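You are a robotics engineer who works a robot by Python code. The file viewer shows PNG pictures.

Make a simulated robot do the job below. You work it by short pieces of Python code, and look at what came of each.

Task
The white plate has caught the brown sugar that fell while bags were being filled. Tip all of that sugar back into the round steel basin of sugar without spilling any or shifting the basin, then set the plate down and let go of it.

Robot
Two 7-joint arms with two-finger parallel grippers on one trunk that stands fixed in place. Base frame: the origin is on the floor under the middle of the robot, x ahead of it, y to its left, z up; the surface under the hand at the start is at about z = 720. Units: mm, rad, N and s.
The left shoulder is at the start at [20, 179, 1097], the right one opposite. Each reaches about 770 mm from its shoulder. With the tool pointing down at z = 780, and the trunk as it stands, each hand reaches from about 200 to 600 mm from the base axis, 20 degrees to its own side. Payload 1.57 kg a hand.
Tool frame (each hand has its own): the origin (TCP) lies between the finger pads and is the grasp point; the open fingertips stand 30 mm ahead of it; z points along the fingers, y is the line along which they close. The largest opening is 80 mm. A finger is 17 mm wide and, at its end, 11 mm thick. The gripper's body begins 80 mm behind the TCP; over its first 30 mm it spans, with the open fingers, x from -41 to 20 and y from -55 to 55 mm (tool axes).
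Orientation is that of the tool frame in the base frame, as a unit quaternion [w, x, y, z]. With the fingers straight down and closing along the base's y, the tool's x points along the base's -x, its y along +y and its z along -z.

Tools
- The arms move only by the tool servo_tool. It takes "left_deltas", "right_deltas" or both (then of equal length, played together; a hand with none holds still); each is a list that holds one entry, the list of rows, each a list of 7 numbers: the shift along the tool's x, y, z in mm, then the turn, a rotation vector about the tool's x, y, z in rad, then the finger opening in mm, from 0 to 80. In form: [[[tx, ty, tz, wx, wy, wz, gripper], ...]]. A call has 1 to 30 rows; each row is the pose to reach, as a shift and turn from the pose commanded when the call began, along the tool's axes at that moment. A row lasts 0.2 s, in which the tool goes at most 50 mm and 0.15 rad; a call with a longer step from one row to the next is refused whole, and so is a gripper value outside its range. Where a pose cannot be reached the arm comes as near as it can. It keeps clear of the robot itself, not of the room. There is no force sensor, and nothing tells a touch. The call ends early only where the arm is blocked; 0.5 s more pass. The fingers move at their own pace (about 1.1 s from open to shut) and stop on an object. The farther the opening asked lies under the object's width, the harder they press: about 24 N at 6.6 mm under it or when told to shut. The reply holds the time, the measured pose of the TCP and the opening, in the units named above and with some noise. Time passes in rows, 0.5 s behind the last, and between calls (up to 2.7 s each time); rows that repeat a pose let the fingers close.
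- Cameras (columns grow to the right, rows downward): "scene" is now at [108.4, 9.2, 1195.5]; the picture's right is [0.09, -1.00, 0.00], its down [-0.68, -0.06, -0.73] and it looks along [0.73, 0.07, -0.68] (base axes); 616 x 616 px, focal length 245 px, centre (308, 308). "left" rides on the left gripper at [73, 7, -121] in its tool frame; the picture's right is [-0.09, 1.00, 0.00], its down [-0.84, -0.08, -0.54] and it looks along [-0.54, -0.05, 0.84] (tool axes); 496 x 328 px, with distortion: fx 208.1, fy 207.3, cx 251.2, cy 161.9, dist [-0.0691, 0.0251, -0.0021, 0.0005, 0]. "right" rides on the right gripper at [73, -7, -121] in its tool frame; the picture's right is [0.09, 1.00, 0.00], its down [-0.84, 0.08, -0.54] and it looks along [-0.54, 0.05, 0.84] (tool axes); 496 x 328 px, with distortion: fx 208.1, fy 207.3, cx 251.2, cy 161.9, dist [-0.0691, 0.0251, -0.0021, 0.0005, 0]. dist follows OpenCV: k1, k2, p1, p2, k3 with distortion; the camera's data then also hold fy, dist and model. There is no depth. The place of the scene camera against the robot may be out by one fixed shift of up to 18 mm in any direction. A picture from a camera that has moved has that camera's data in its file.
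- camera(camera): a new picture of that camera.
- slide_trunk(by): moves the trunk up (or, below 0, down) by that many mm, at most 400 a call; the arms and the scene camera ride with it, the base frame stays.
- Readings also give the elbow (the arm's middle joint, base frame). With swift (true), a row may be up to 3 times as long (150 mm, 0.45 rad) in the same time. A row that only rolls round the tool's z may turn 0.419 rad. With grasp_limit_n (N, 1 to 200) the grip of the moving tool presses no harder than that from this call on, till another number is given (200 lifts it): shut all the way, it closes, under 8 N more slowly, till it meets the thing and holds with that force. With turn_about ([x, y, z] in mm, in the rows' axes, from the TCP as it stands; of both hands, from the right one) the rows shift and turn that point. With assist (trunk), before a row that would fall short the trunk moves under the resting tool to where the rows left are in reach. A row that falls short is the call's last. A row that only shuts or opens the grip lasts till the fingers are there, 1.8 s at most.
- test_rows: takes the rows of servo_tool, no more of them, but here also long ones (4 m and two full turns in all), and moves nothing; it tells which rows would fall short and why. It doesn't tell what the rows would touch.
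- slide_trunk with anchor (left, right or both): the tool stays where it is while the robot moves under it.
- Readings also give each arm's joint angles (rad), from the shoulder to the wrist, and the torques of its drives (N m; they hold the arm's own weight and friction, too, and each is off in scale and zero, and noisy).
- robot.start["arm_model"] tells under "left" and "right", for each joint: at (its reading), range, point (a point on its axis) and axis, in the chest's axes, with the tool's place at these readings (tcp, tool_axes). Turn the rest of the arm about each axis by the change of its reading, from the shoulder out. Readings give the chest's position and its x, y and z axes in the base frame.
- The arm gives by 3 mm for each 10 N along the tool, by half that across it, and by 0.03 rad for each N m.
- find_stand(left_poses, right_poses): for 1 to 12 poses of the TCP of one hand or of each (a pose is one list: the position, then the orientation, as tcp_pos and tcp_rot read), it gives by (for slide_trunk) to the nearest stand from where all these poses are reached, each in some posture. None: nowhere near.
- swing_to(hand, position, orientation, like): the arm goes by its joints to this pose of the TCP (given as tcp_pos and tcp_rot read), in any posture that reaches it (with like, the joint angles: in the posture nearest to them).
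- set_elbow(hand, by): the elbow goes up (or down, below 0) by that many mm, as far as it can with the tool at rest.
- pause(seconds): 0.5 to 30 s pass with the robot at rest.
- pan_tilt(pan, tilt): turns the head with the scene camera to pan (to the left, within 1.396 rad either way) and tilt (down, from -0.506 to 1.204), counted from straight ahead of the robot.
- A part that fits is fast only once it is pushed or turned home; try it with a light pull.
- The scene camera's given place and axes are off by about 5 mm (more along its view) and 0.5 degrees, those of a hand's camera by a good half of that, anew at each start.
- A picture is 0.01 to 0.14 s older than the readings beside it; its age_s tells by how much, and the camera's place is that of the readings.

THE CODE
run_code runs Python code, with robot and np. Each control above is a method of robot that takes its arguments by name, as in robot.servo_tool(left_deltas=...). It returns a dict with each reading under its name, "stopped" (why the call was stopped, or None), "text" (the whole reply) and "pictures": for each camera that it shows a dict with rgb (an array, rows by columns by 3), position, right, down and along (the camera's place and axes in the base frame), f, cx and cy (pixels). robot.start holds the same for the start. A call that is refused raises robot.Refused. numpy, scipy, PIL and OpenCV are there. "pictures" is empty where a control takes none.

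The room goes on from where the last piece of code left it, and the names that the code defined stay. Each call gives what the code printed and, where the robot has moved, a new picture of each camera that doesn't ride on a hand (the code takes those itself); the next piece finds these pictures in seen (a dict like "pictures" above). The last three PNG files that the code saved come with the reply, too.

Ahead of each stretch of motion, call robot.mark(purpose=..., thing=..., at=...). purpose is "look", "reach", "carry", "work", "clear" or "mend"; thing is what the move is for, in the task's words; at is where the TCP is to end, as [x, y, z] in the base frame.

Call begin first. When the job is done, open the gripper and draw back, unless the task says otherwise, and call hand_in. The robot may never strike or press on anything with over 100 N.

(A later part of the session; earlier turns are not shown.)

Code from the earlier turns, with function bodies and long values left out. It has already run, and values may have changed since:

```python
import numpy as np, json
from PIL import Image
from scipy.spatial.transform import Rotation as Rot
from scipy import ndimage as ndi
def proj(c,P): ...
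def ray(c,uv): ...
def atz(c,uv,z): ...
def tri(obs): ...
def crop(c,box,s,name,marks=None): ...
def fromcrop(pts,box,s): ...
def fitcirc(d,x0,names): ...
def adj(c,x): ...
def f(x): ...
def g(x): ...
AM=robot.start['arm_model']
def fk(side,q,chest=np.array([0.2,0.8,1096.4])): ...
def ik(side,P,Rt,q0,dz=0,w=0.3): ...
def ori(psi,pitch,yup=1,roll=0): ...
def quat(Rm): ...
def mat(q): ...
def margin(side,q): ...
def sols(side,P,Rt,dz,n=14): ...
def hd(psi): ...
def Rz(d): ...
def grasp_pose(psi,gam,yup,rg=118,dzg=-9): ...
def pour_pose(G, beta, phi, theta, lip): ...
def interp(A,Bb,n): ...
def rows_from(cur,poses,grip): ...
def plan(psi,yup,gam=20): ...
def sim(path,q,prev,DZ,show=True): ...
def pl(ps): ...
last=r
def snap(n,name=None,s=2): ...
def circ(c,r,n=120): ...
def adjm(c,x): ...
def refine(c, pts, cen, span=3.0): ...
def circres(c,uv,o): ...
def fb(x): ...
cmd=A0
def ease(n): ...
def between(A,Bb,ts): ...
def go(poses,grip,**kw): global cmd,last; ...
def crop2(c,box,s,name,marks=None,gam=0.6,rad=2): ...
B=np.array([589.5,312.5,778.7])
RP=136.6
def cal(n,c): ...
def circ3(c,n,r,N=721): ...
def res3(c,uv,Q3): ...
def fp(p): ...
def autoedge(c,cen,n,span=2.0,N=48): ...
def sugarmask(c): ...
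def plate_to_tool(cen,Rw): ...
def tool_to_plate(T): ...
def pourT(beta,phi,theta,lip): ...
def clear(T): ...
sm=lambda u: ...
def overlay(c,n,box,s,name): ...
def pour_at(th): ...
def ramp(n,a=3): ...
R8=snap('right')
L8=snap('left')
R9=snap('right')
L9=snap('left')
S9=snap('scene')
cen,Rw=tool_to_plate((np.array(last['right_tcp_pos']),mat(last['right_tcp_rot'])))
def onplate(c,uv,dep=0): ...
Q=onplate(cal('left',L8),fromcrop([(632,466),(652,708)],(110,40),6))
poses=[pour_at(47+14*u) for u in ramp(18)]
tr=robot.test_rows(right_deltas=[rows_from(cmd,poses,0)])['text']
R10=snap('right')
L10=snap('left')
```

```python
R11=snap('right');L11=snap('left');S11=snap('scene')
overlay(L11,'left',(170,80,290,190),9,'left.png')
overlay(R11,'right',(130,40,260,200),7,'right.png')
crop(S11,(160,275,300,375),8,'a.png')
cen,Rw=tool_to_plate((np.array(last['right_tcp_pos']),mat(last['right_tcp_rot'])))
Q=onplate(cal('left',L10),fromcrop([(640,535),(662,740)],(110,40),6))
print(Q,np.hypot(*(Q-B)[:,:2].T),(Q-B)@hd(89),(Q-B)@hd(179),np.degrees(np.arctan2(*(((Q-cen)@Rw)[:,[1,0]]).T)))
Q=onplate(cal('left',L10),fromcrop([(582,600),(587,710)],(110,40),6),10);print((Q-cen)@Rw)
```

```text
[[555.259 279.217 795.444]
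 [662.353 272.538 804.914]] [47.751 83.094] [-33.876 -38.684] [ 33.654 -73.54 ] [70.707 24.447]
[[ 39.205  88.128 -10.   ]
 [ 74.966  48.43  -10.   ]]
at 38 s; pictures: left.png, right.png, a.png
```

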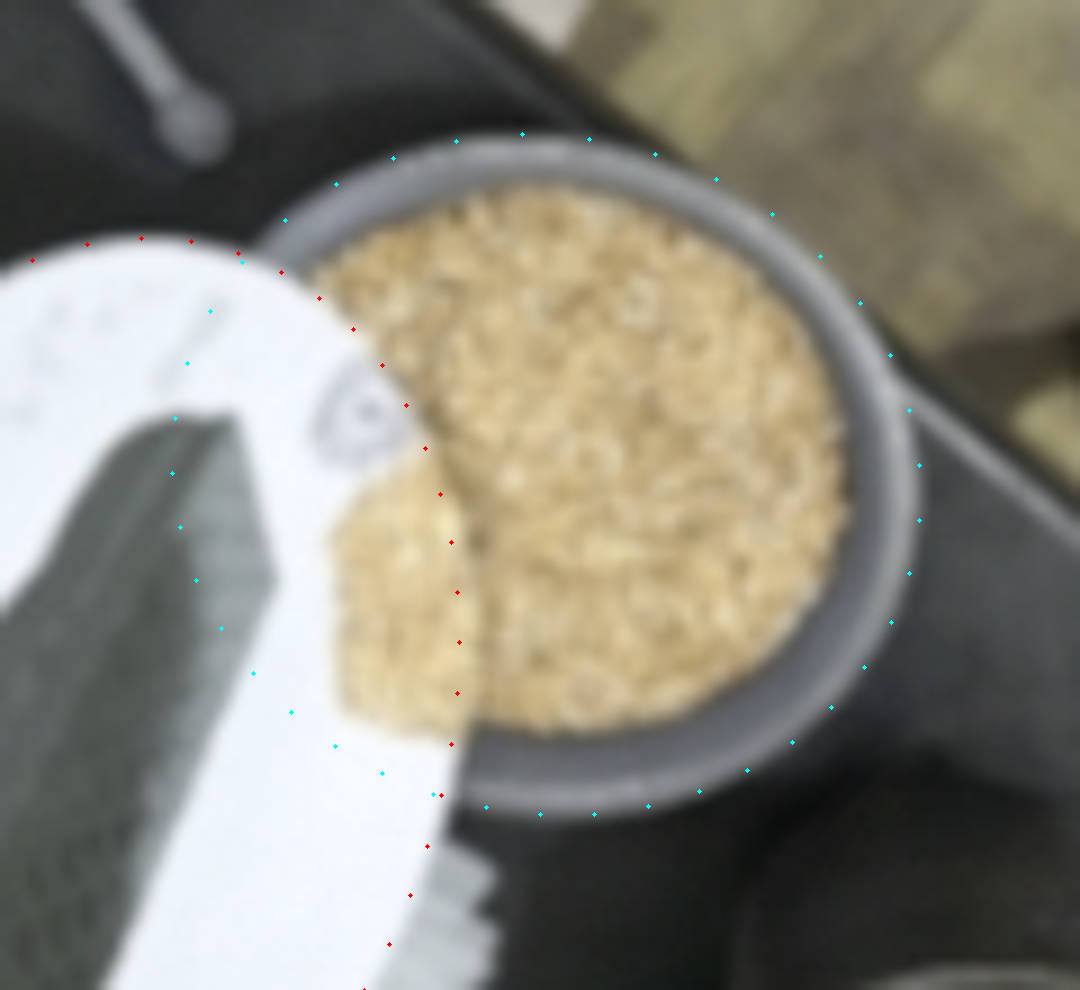

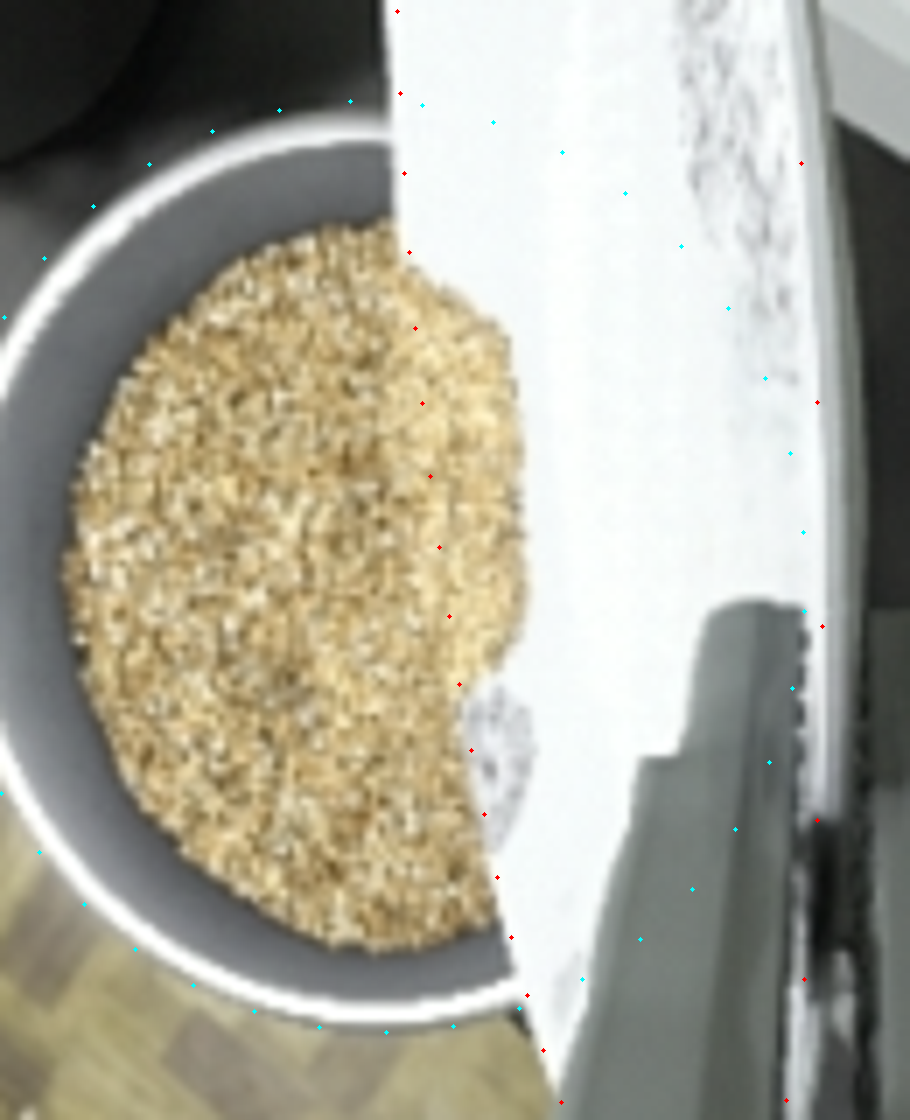

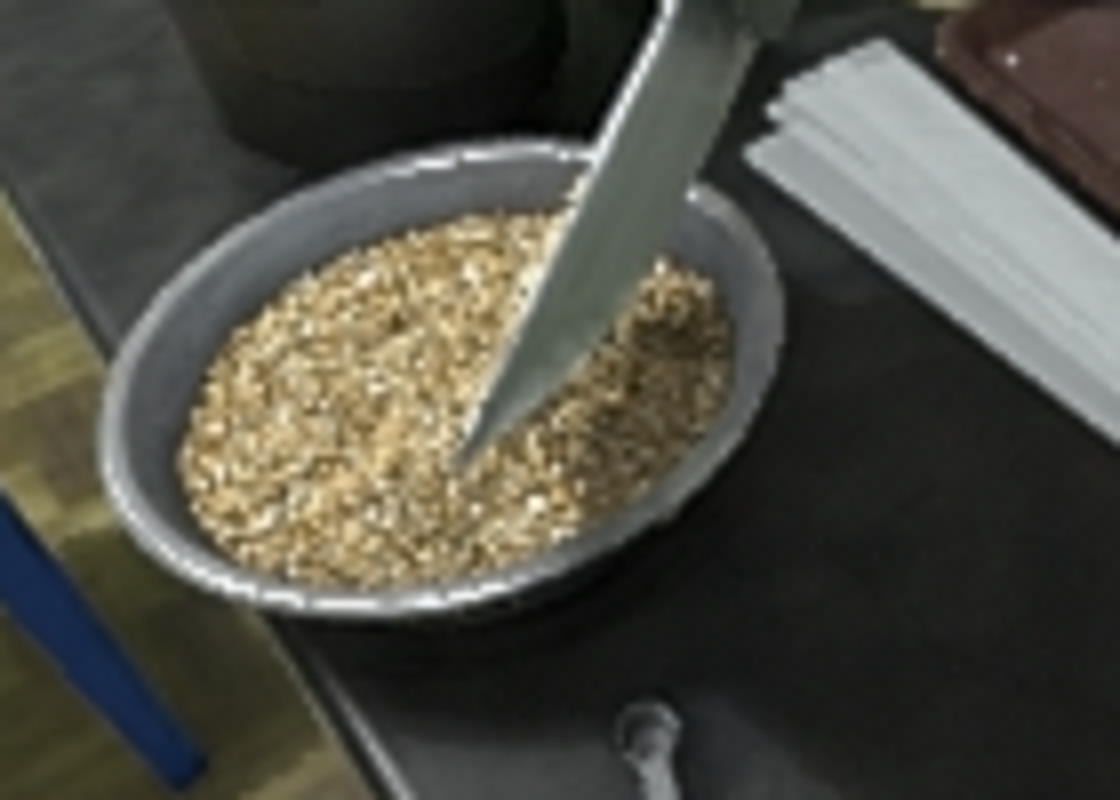

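```python
from scipy.optimize import minimize
qc=np.array(last['right_joint angles']);ch=np.array(last['chest position'])
pm,rm,_,_=fk('right',qc,ch);off=np.array(last['right_tcp_pos'])-pm;print('model offset',off,Rot.from_matrix(mat(last['right_tcp_rot'])@rm.T).as_rotvec())
bs=np.radians(np.linspace(24,72,7));RIM=np.c_[RP*np.cos(bs),RP*np.sin(bs),0*bs]
def info(T):
    cen,Rw=tool_to_plate(T);n=Rw[:,2];th=np.degrees(np.arccos(n[2]));phi=np.degrees(np.arctan2(n[1],n[0]))
    dl=Rw.T@[0,0,-1];beta=np.degrees(np.arctan2(dl[1],dl[0]));lip=cen+Rw@hd(beta)*RP
    Q=RIM@Rw.T+cen
    return th,phi,beta,lip,np.hypot(*(Q-B)[:,:2].T)
def Tq(q): p,r_,_,_=fk('right',q,ch);return p+off,r_
lo,hi=np.array(AM['right']['range']).T;lo=lo+0.04;hi=hi-0.04;lo[3]=0.55
res={}
for th in(66,70,74,78):
  for bmax in (55,62,68):
    cons=[dict(type='eq',fun=lambda v:info(Tq(v[:7]))[0]-th),dict(type='eq',fun=lambda v:(info(Tq(v[:7]))[3][2]-792)/10),
          dict(type='ineq',fun=lambda v:v[7]-info(Tq(v[:7]))[4]/100),dict(type='ineq',fun=lambda v:bmax-info(Tq(v[:7]))[2])]
    s_=minimize(lambda v:v[7]+0.03*np.sum((v[:7]-qc)**2),np.r_[qc,1],bounds=list(zip(lo,hi))+[(0,3)],constraints=cons,method='SLSQP',options=dict(maxiter=200))
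    I=info(Tq(s_.x[:7]));res[th,bmax]=s_.x[:7]
    print(th,bmax,s_.x[:7].round(2),np.round(I[:3]),(I[3]-B).round(),I[4].round(),np.round(clear(Tq(s_.x[:7]))))
```

```text
model offset [ 0.32  -0.941 -1.167] [-0.002  0.003 -0.001]
66 55 [ 1.67 -0.36 -1.78  0.65  1.47 -1.16 -2.11] [ 66. 105.  55.] [-13. -14.  13.] [57. 40. 23. 11. 21. 39. 57.] [ 38. 790.]
66 62 [ 1.86 -0.36 -2.09  1.    1.57 -0.99 -1.65] [ 66. 103.  62.] [-31.  -1.  13.] [54. 38. 21.  6. 17. 36. 54.] [ 32. 790.]
66 68 [ 1.9  -0.28 -2.12  1.25  1.36 -0.9  -1.42] [ 66. 109.  68.] [-43.  -6.  13.] [53. 38. 22.  7. 16. 34. 53.] [ 27. 790.]
70 55 [ 1.65 -0.36 -1.7   0.63  1.37 -1.23 -2.18] [ 70. 107.  55.] [ -7. -39.  13.] [67. 53. 41. 36. 41. 53. 69.] [ 34. 791.]
70 62 [ 1.82 -0.36 -2.05  0.93  1.54 -1.   -1.86] [ 70. 111.  62.] [-30.  -6.  13.] [54. 38. 21.  4. 17. 35. 54.] [ 33. 791.]
70 68 [ 1.91 -0.36 -2.12  1.18  1.4  -0.97 -1.47] [ 70. 109.  68.] [-43.  -7.  13.] [53. 38. 22.  6. 15. 34. 53.] [ 27. 791.]
74 55 [ 1.66 -0.36 -1.7   0.63  1.38 -1.2  -2.38] [ 74. 118.  55.] [-18. -42.  13.] [49. 37. 30. 35. 48. 64. 81.] [ 28. 791.]
74 62 [ 1.8  -0.36 -2.    0.88  1.51 -1.   -2.06] [ 74. 119.  62.] [-28. -12.  13.] [54. 38. 21.  3. 16. 35. 54.] [ 34. 791.]
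74 68 [ 1.9  -0.36 -2.11  1.15  1.39 -0.97 -1.61] [ 74. 114.  68.] [-41. -13.  13.] [52. 38. 21.  5. 15. 34. 52.] [ 28. 791.]
78 55 [ 1.66 -0.36 -1.69  0.64  1.39 -1.16 -2.61] [ 78. 130.  55.] [-27. -41.  13.] [29. 17. 19. 34. 52. 70. 89.] [ 26. 791.]
78 62 [ 1.78 -0.36 -1.97  0.85  1.48 -0.98 -2.23] [ 78. 126.  62.] [-26. -16.  13.] [54. 38. 21.  3. 16. 35. 54.] [ 34. 791.]
78 68 [ 1.9  -0.36 -2.11  1.14  1.36 -0.96 -1.72] [ 78. 120.  68.] [-39. -18.  13.] [52. 38. 21.  5. 15. 33. 52.] [ 28. 791.]
at 38 s; pictures: none, as the robot has not moved
```

```python
def best(th,bmax,q0,j2=-0.33,zl=793):
    l=lo.copy();l[1]=j2;l[3]=0.7
    cons=[dict(type='eq',fun=lambda v:info(Tq(v[:7]))[0]-th),dict(type='eq',fun=lambda v:(info(Tq(v[:7]))[3][2]-zl)/10),
          dict(type='ineq',fun=lambda v:v[7]-info(Tq(v[:7]))[4]/100),dict(type='ineq',fun=lambda v:bmax-info(Tq(v[:7]))[2])]
    s_=minimize(lambda v:v[7]+0.15*np.sum((v[:7]-q0)**2),np.r_[q0,1],bounds=list(zip(l,hi))+[(0,3)],constraints=cons,method='SLSQP',options=dict(maxiter=200))
    return s_.x[:7]
qb=best(71,60,qc);Ib=info(Tq(qb));Ia=info(cmd);print(qb.round(2),Ia,Ib)
def blend(Ia,Ib,u): return pourT(Ia[2]+(Ib[2]-Ia[2])*u,Ia[1]+(Ib[1]-Ia[1])*u,Ia[0]+(Ib[0]-Ia[0])*u,Ia[3]+(Ib[3]-Ia[3])*u)
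poses=[blend(Ia,Ib,u) for u in ramp(16)]
print([round(info(T)[4].max()) for T in poses],min(clear(T)[0] for T in poses))
tr=robot.test_rows(right_deltas=[rows_from(cmd,poses,0)])['text'];print(tr);assert 'every row' in tr
assert max(info(T)[4].max() for T in poses)<88
robot.mark(purpose='work',thing='brown sugar on the white plate, into the steel basin',at=[float(v) for v in poses[-1][0]])
r=go(poses,0)
R12=snap('right');L12=snap('left')
overlay(L12,'left',(150,70,290,200),7,'left.png')
overlay(R12,'right',(130,0,330,240),4,'right.png')
```

```text
[ 1.76 -0.33 -1.94  0.83  1.52 -1.04 -2.09] (np.float64(61.0), np.float64(89.1666666666667), np.float64(54.75000000000003), array([592.487, 282.953, 788.7  ]), array([82.905, 66.06 , 49.625, 35.731, 29.519, 35.575, 49.301])) (np.float64(71.00000000001978), np.float64(115.01946067542862), np.float64(59.99999999912355), array([568.037, 295.299, 793.   ]), array([55.629, 39.198, 22.008,  7.667, 18.424, 36.851, 55.629]))
[82, 81, 80, 77, 75, 73, 70, 68, 66, 64, 62, 60, 58, 57, 56, 56] 35.10625414604131
every row is in reach
t 42.0 stopped None pos [ 541.6  190.4 1016.7] err [ 0.9 -0.4  0.7] roterr(tool) [-0.001 -0.003 -0.003] gap 5.3
q [1.792, -0.346, -2.016, 0.824, 1.607, -1.0, -2.098] tau [16.76, 3.19, 3.65, -3.31, -1.11, 1.03, 0.26] elbow [281.1, -56.8, 1239.6] chest [1.0, 0.0, 1193.4]
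at 42 s; pictures: scene, left.png, right.png
```

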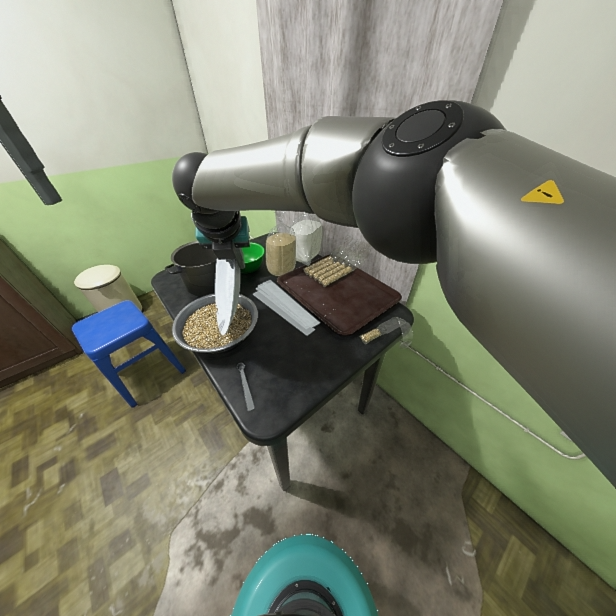

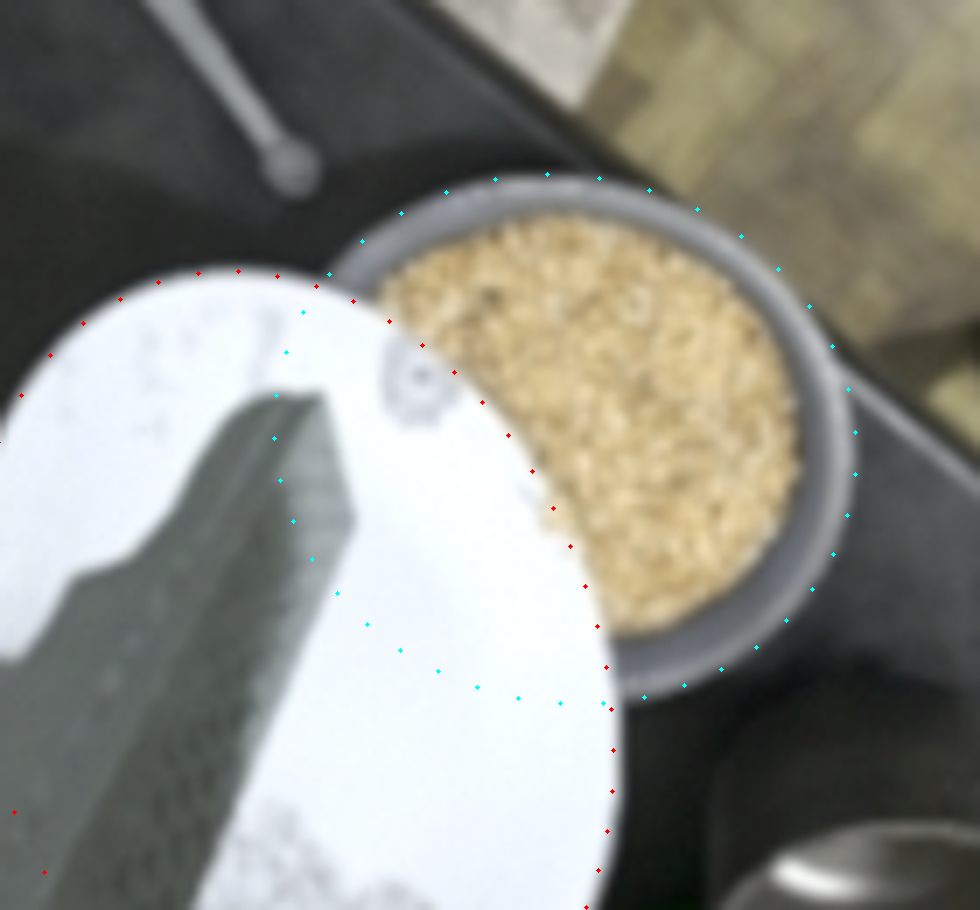

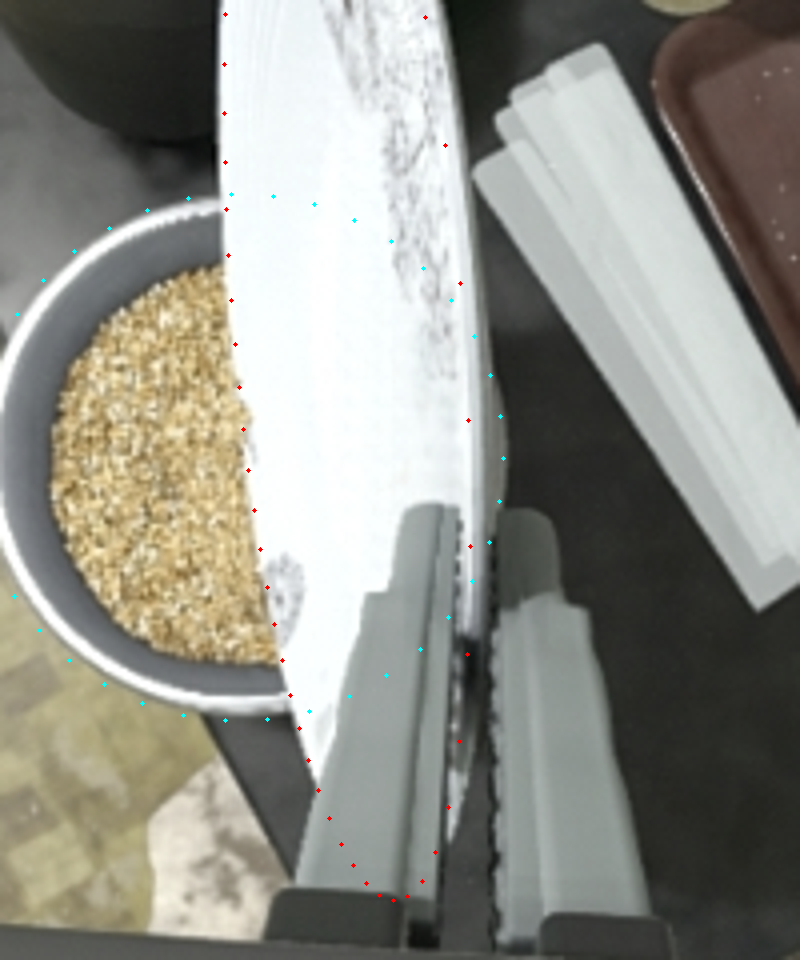

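```python
R13=snap('right');L13=snap('left');S13=snap('scene')
crop(L13,(195,105,255,175),14,'left.png')
crop(R13,(170,70,230,170),10,'right.png')
crop(S13,(170,250,270,360),9,'a.png')
```

```text
at 43 s; pictures: left.png, right.png, a.png
```

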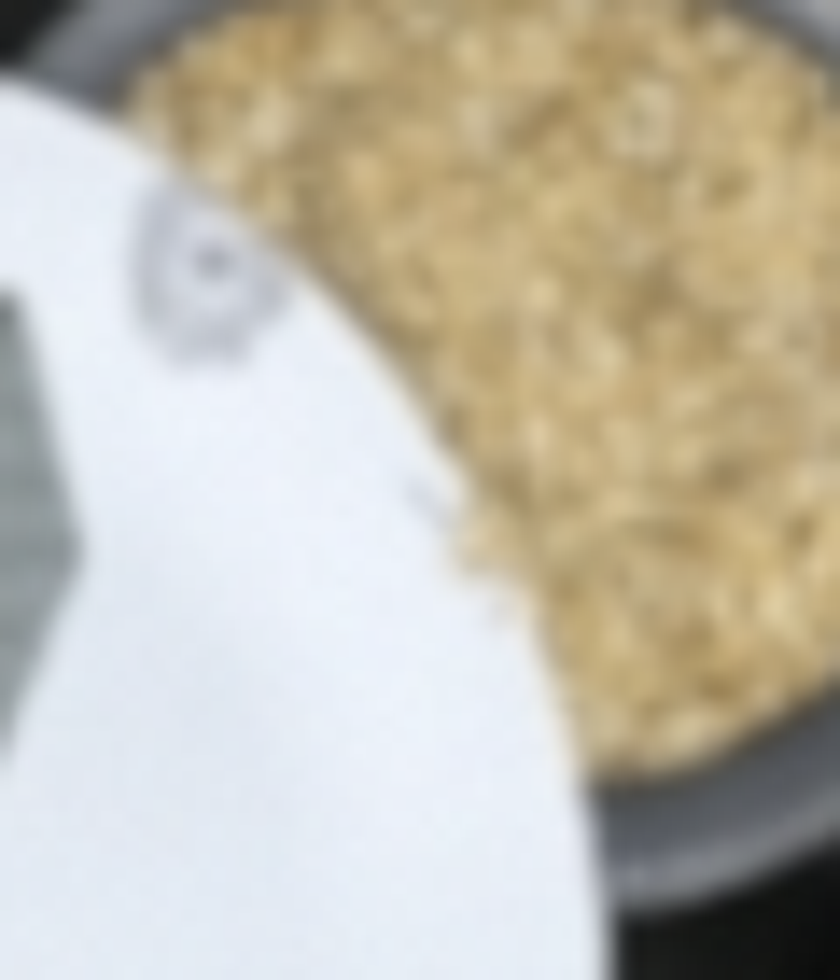

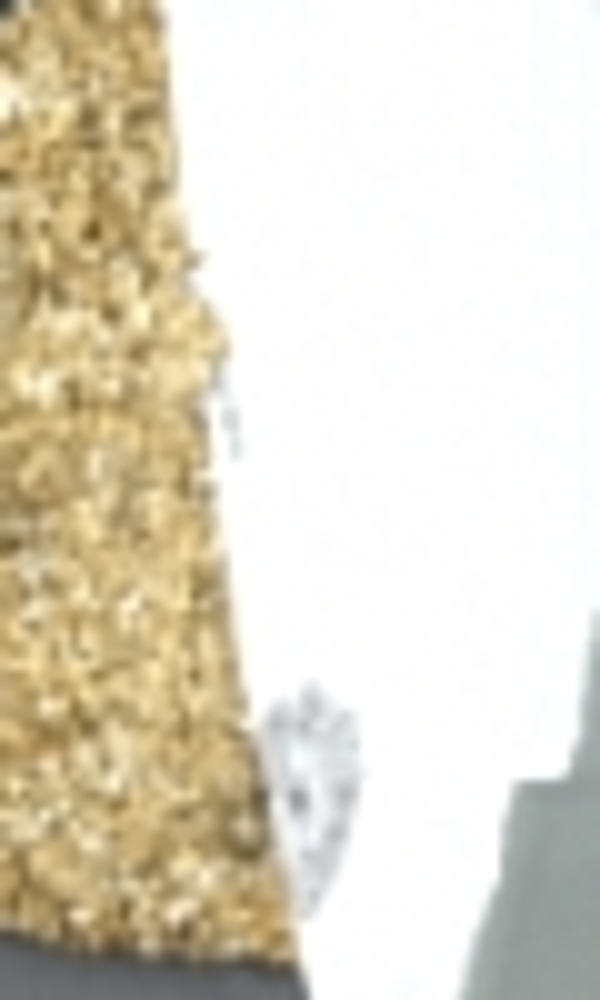

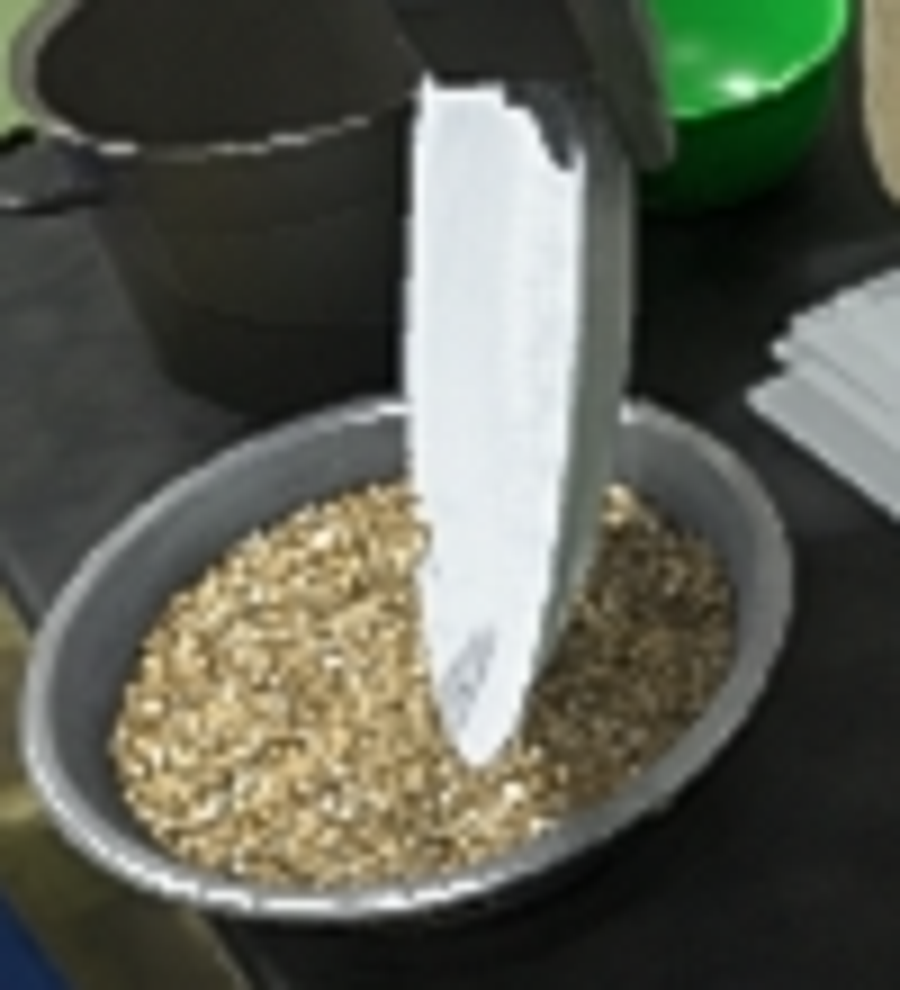

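```python
qc=np.array(last['right_joint angles'])
bs=np.radians(np.linspace(40,58,4));RIM=np.c_[RP*np.cos(bs),RP*np.sin(bs),0*bs]
qb=best(79,61,qc,j2=-0.345,zl=794);Ib=info(Tq(qb));Ia=info(cmd);print(qb.round(2),Ia,Ib)
poses=[blend(Ia,Ib,u) for u in ramp(9,2)]
print([round(info(T)[4].max()) for T in poses],min(clear(T)[0] for T in poses))
tr=robot.test_rows(right_deltas=[rows_from(cmd,poses,0)])['text'];print(tr);assert 'every row' in tr
assert max(info(T)[4].max() for T in poses)<65 and min(clear(T)[0] for T in poses)>15
robot.mark(purpose='work',thing='brown sugar on the white plate, into the steel basin',at=[float(v) for v in poses[-1][0]])
r=go(poses,0)
R14=snap('right');L14=snap('left')
overlay(L14,'left',(150,70,290,200),7,'left.png')
crop(R14,(170,40,260,200),7,'right.png')
```

```text
[ 1.73 -0.34 -1.9   0.77  1.49 -0.97 -2.47] (np.float64(71.00000000001978), np.float64(115.01946067542862), np.float64(59.99999999912355), array([568.037, 295.299, 793.   ]), array([22.008, 10.065, 10.377, 22.908])) (np.float64(79.00000002911936), np.float64(132.97007449686683), np.float64(61.000000154585514), array([569.477, 292.74 , 794.   ]), array([20.988,  7.432,  6.845, 20.988]))
[23, 23, 22, 22, 22, 21, 21, 21, 21] 35.19557101318021
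every row is in reach
t 44.6 stopped None pos [ 553.4  206.  1025.8] err [ 0.9 -1.2  0.6] roterr(tool) [ 0.     0.001 -0.002] gap 5.3
q [1.768, -0.353, -1.974, 0.77, 1.576, -0.935, -2.466] tau [17.0, 2.93, 3.88, -3.23, -0.86, 1.09, 0.23] elbow [281.9, -55.1, 1231.7] chest [0.9, 0.2, 1193.4]
at 45 s; pictures: scene, left.png, right.png
```

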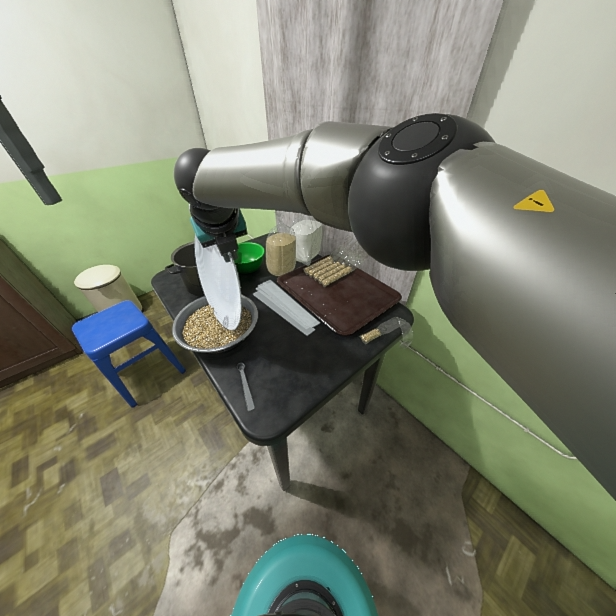

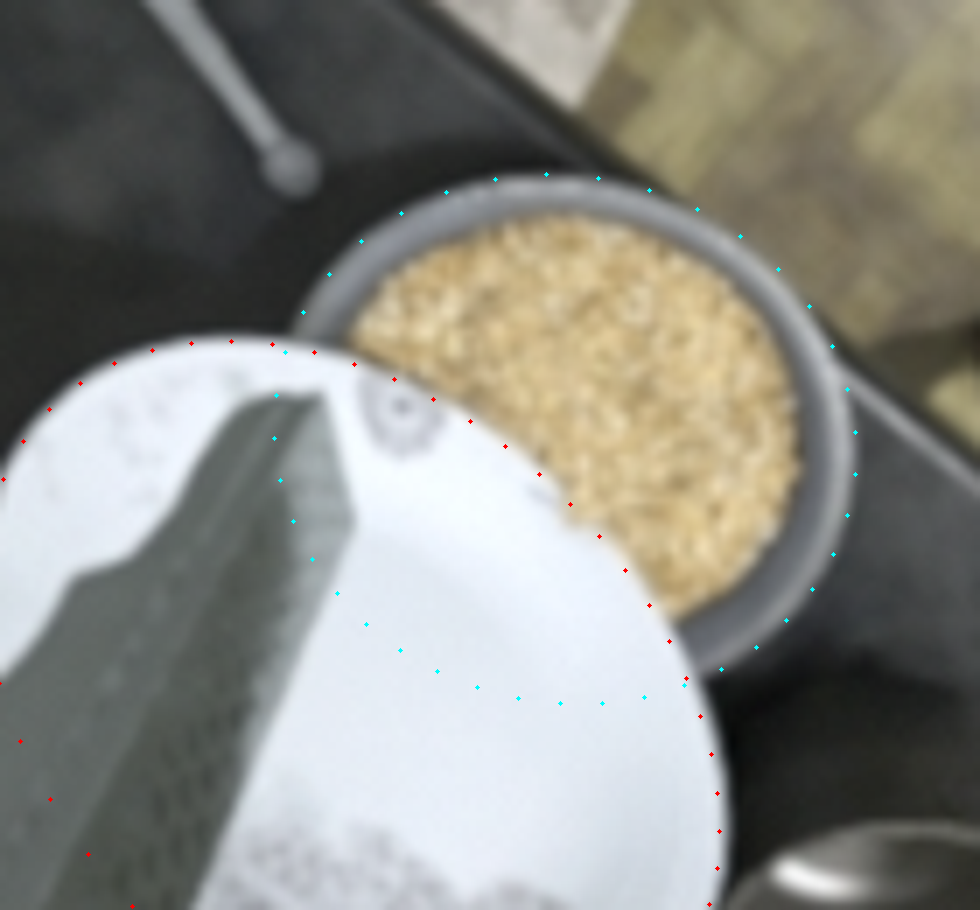

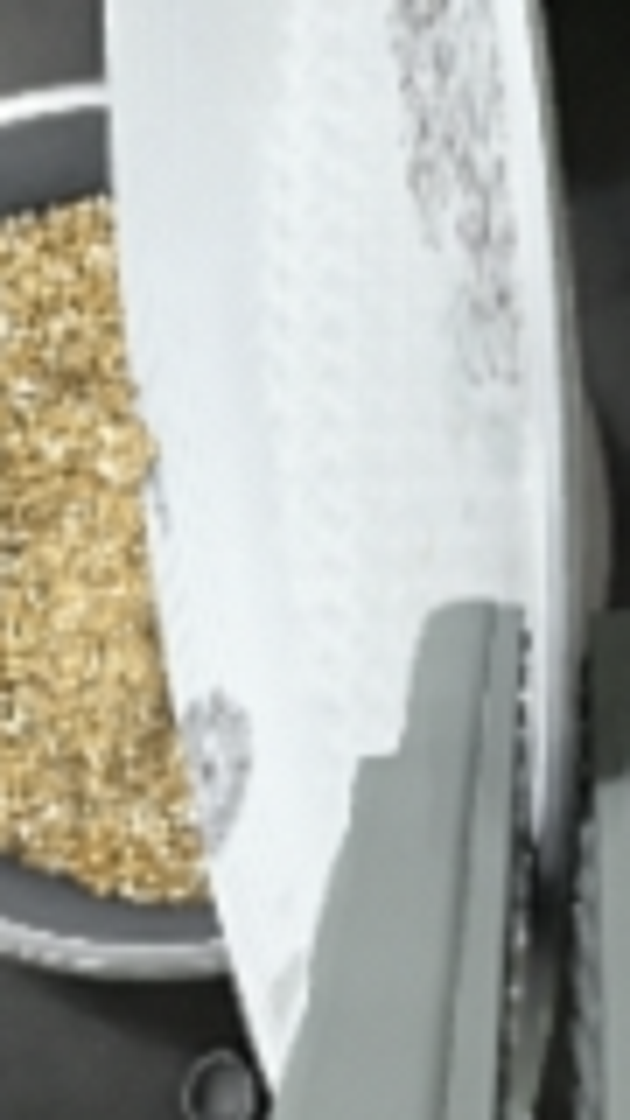

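```python
R15=snap('right');L15=snap('left');S15=snap('scene')
crop(S15,(170,280,270,360),11,'a.png')
crop(R15,(170,70,230,170),10,'right.png')
def ortho(c,z,half=110,st=1.5):
    g=np.arange(-half,half+.1,st);X,Y=np.meshgrid(B[0]+g,B[1]+g);uv=proj(c,np.c_[X.ravel(),Y.ravel(),np.full(X.size,z)])
    a=c['rgb'].astype(float).mean(2);im=ndi.map_coordinates(a,[uv[:,1],uv[:,0]],order=3).reshape(X.shape)
    return ndi.gaussian_filter(im,1.2)-ndi.gaussian_filter(im,5)
zs=np.arange(745,812,2)
def sweep(c1,c2,w=7):
    out=[]
    for z in zs:
        a,b=ortho(c1,z),ortho(c2,z);f=lambda v:ndi.gaussian_filter(v,w)
        out.append(f(a*b)/np.sqrt(f(a*a)*f(b*b)+1e-6))
    out=np.array(out);return zs[out.argmax(0)],out.max(0)
for c1,c2 in((cal('left',L15),cal('scene',S15)),(cal('left',L15),cal('right',R15))):
    z,s_=sweep(c1,c2);print(np.where(s_>0.4,z,0)[13:-13:10,13:-13:10])
cen,Rw=tool_to_plate((np.array(last['right_tcp_pos']),mat(last['right_tcp_rot'])))
Q=onplate(cal('left',L14),fromcrop([(578,517)],(150,70),7),2);print(Q-B,(Q-cen)@Rw)
```

```text
[[779 779   0 809 807 749 745 745 745   0   0   0   0]
 [779 753 753 807 807 811 811   0   0   0 771 765   0]
 [777   0 811 807 805 811 811   0   0 775 771 765 763]
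 [775   0 765 797 811 753 753   0   0   0 767 763 761]
 [  0   0   0 799 809 811 811 811   0   0   0   0   0]
 [  0   0   0 797 801 803 805 811 811 745   0   0   0]
 [791 763 763   0 799 805 805 811 811 811 785   0   0]
 [789 789 761 761   0   0 807 809 811 811   0   0   0]
 [789 763 761 761 759 757   0   0 811   0   0   0   0]
 [765 763 761 761 759 757 759 759   0   0   0   0   0]
 [765 763 763 761 761 757 759 761 811 761   0   0   0]
 [779 773 763 763 761 759 759 761 811 761 759 757   0]
 [781 781 781 781 761 759 761 761 761 761 759 781 779]]
[[  0   0   0 801 807 807   0   0   0   0   0   0   0]
 [773   0   0 801 807 807   0   0   0   0   0   0   0]
 [773 769 811   0   0 811 811   0   0   0   0   0   0]
 [771 765   0 803 799 799 799   0   0   0   0   0   0]
 [767 765   0 799 799 799 799 801   0   0   0   0 785]
 [761 765   0 795 797 797 799 811 811 807   0   0   0]
 [761 761 763   0 797 799 801 811 811 811 745   0   0]
 [765 763 761 763 765   0 805 809 811 811   0 745 747]
 [767 765 763 761 761 761 761 811 811   0   0 745 761]
 [777 765 763 763 761 759 761 761 769   0   0   0   0]
 [779 763 761 763 761 759 759 763 767   0 757   0   0]
 [779 779 761 761 761 759 759 761 761 759 755 785 777]
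 [779 779 779 779 759 757 759 759 757 755 783 777 773]]
[[13.318  5.08  21.112]] [[99.689 94.452 -2.   ]]
at 45 s; pictures: a.png, right.png
```

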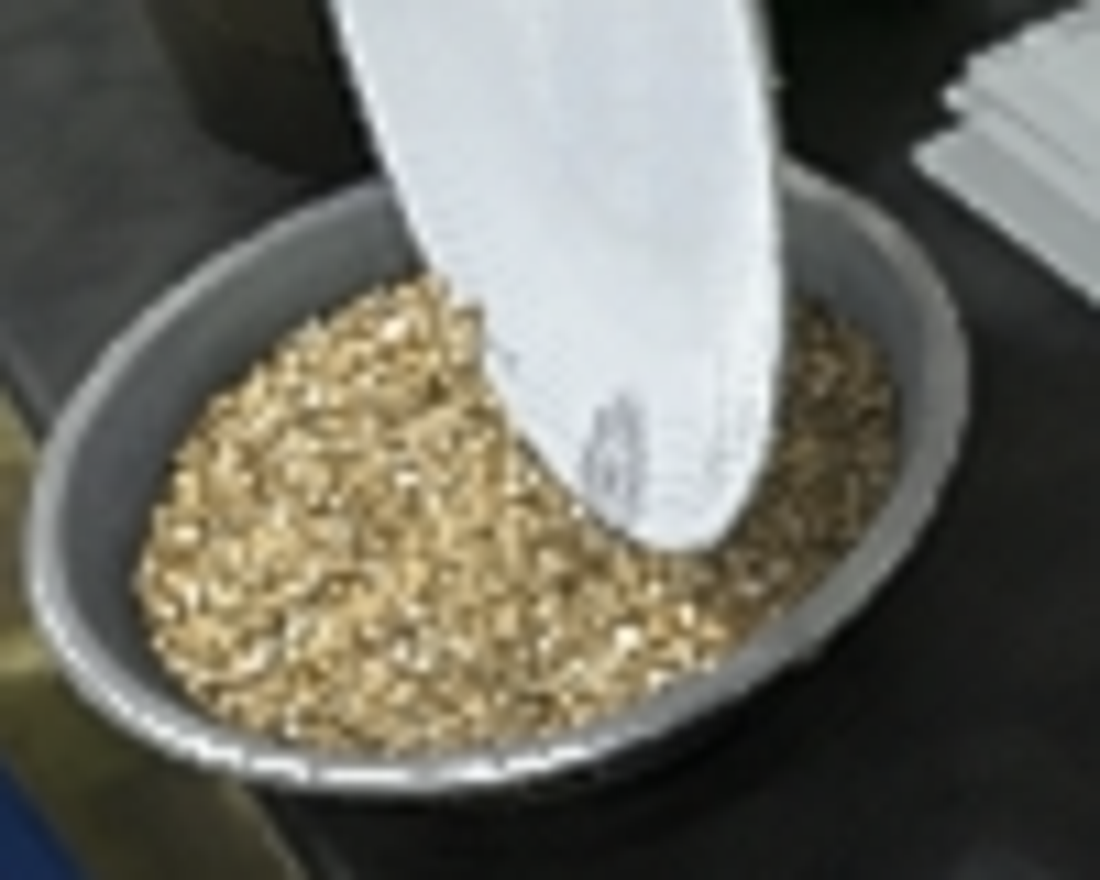

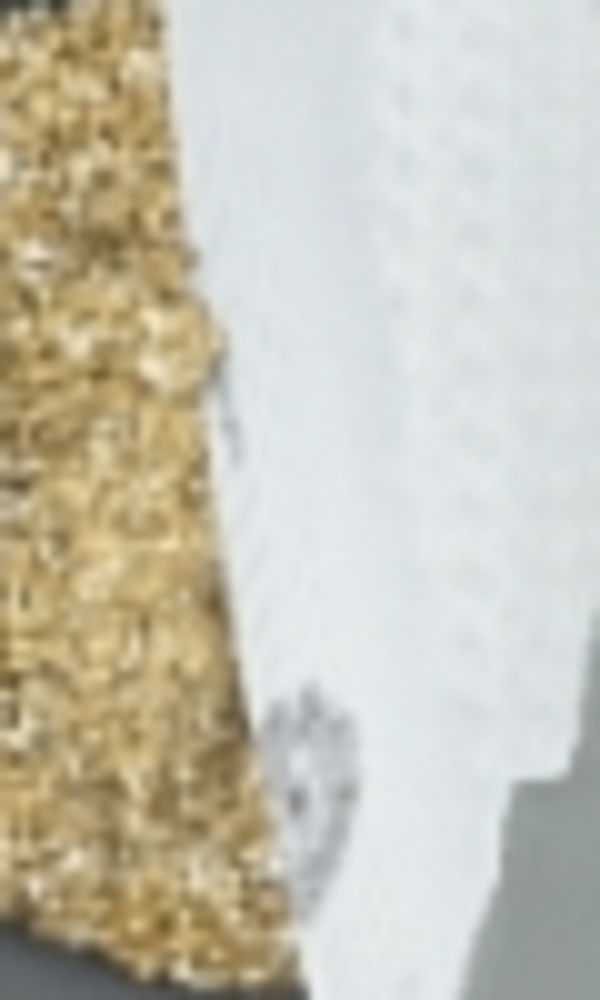

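```python
base=cmd;I0=info(base);ax=hd(I0[1]+90);W=base[0]-210*base[1][:,2]
def rotabout(T,pt,rv): Rr=Rot.from_rotvec(rv).as_matrix();return pt+Rr@(T[0]-pt),Rr@T[1]
poses=[rotabout(base,W,ax*a) for a in(0.03,-0.035,0.035,-0.035,0.035,0)]
print([(info(T)[3]-B).round() for T in poses],min(clear(T)[0] for T in poses))
tr=robot.test_rows(right_deltas=[rows_from(cmd,poses,0)])['text'];print(tr);assert 'every row' in tr
robot.mark(purpose='work',thing='brown sugar on the white plate, into the steel basin',at=[float(v) for v in poses[-1][0]])
r=go(poses,0)
R16=snap('right');L16=snap('left')
overlay(L16,'left',(150,70,290,200),7,'left.png')
crop(R16,(170,40,260,200),7,'right.png')
```

```text
[array([-12., -29.,  15.]), array([-30.,  -9.,  16.]), array([-10., -30.,  15.]), array([-30.,  -9.,  16.]), array([-10., -30.,  15.]), array([-20., -20.,  15.])] 36.120321057835795
every row is in reach
t 46.3 stopped None pos [ 552.1  206.1 1024.2] err [-0.4 -1.1 -1. ] roterr(tool) [-0.001 -0.006  0.   ] gap 5.3
q [1.758, -0.353, -1.96, 0.761, 1.564, -0.948, -2.473] tau [16.81, 2.84, 3.31, -2.46, -0.92, 1.09, 0.3] elbow [282.6, -51.8, 1230.7] chest [0.9, 0.1, 1193.4]
at 46 s; pictures: scene, left.png, right.png
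```

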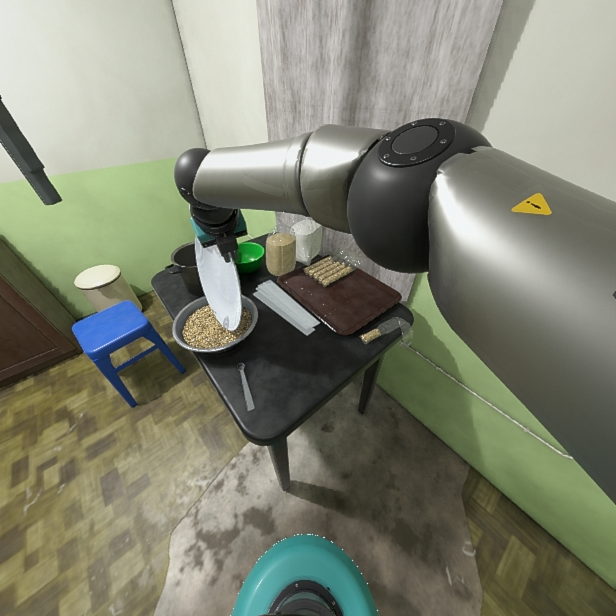

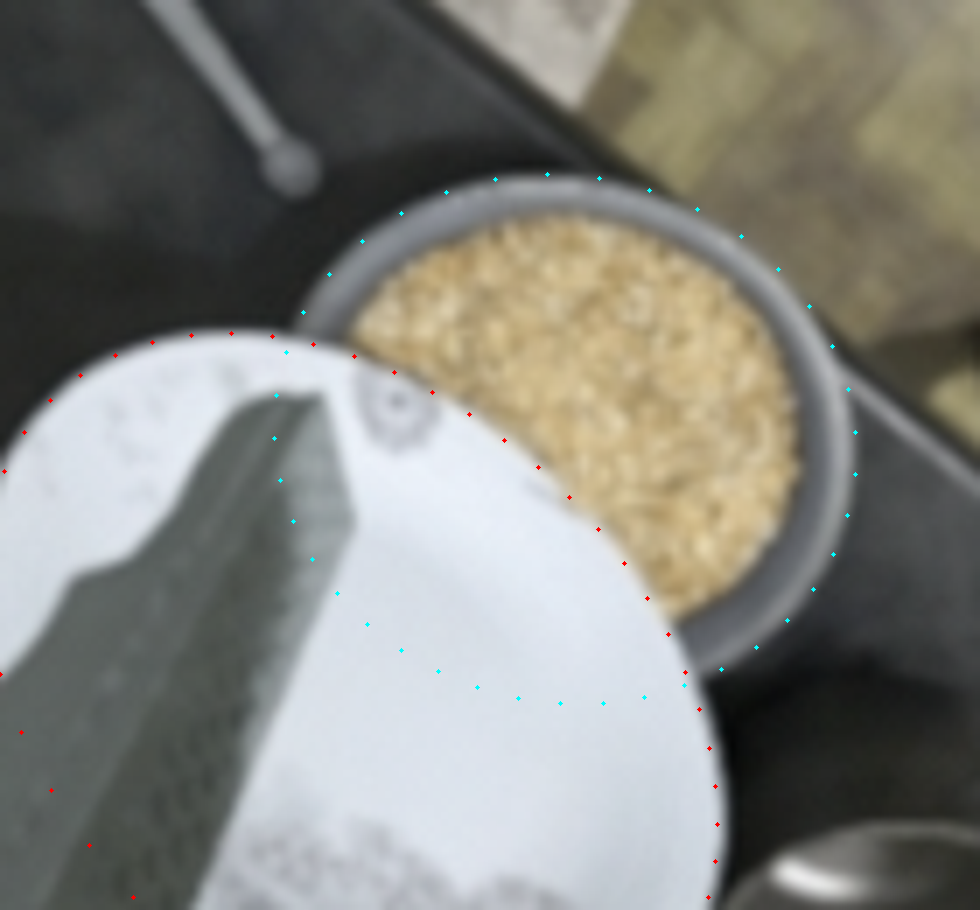

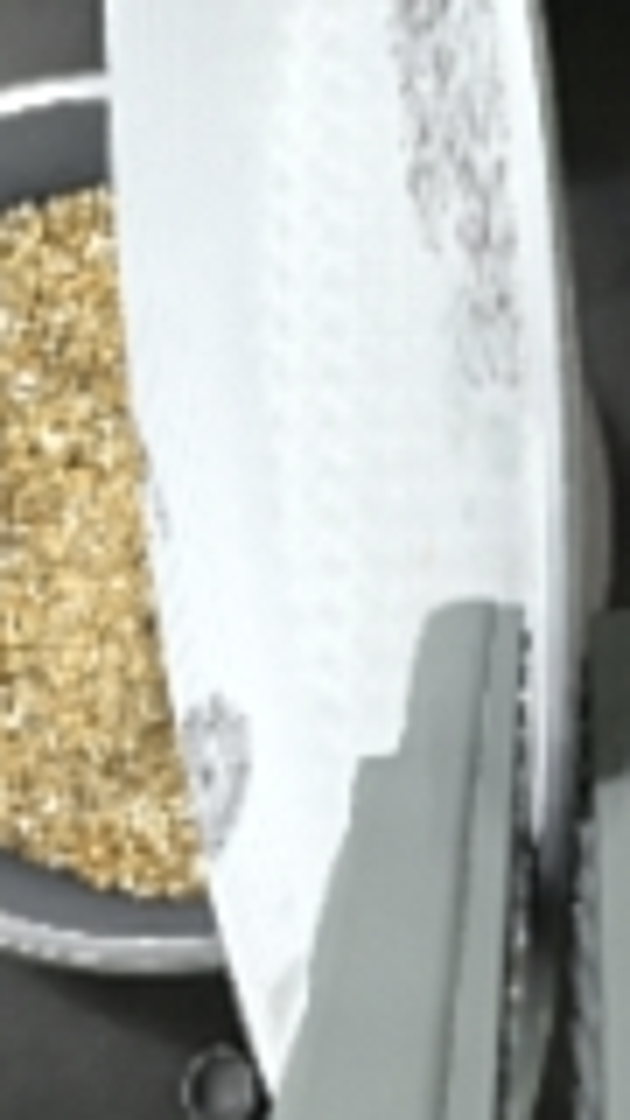

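```python
def avg(n,k=4):
    cs_=[snap(n) for _ in range(k)];c=dict(cs_[-1]);c['rgb']=np.mean([a['rgb'] for a in cs_],0).astype(np.uint8);return c
R17=avg('right');L17=avg('left');S17=avg('scene')
def pair(a,b,box,s,name):
    im=np.hstack([a['rgb'][box[1]:box[3],box[0]:box[2]],b['rgb'][box[1]:box[3],box[0]:box[2]]])
    Image.fromarray(im).resize((im.shape[1]*s,im.shape[0]*s),Image.BICUBIC).save(name)
pair(R15,R17,(172,80,212,130),16,'right.png');pair(L15,L17,(210,120,255,165),14,'left.png');pair(S15,S17,(190,285,235,335),14,'a.png')
```

```text
at 46 s; pictures: right.png, left.png, a.png
```

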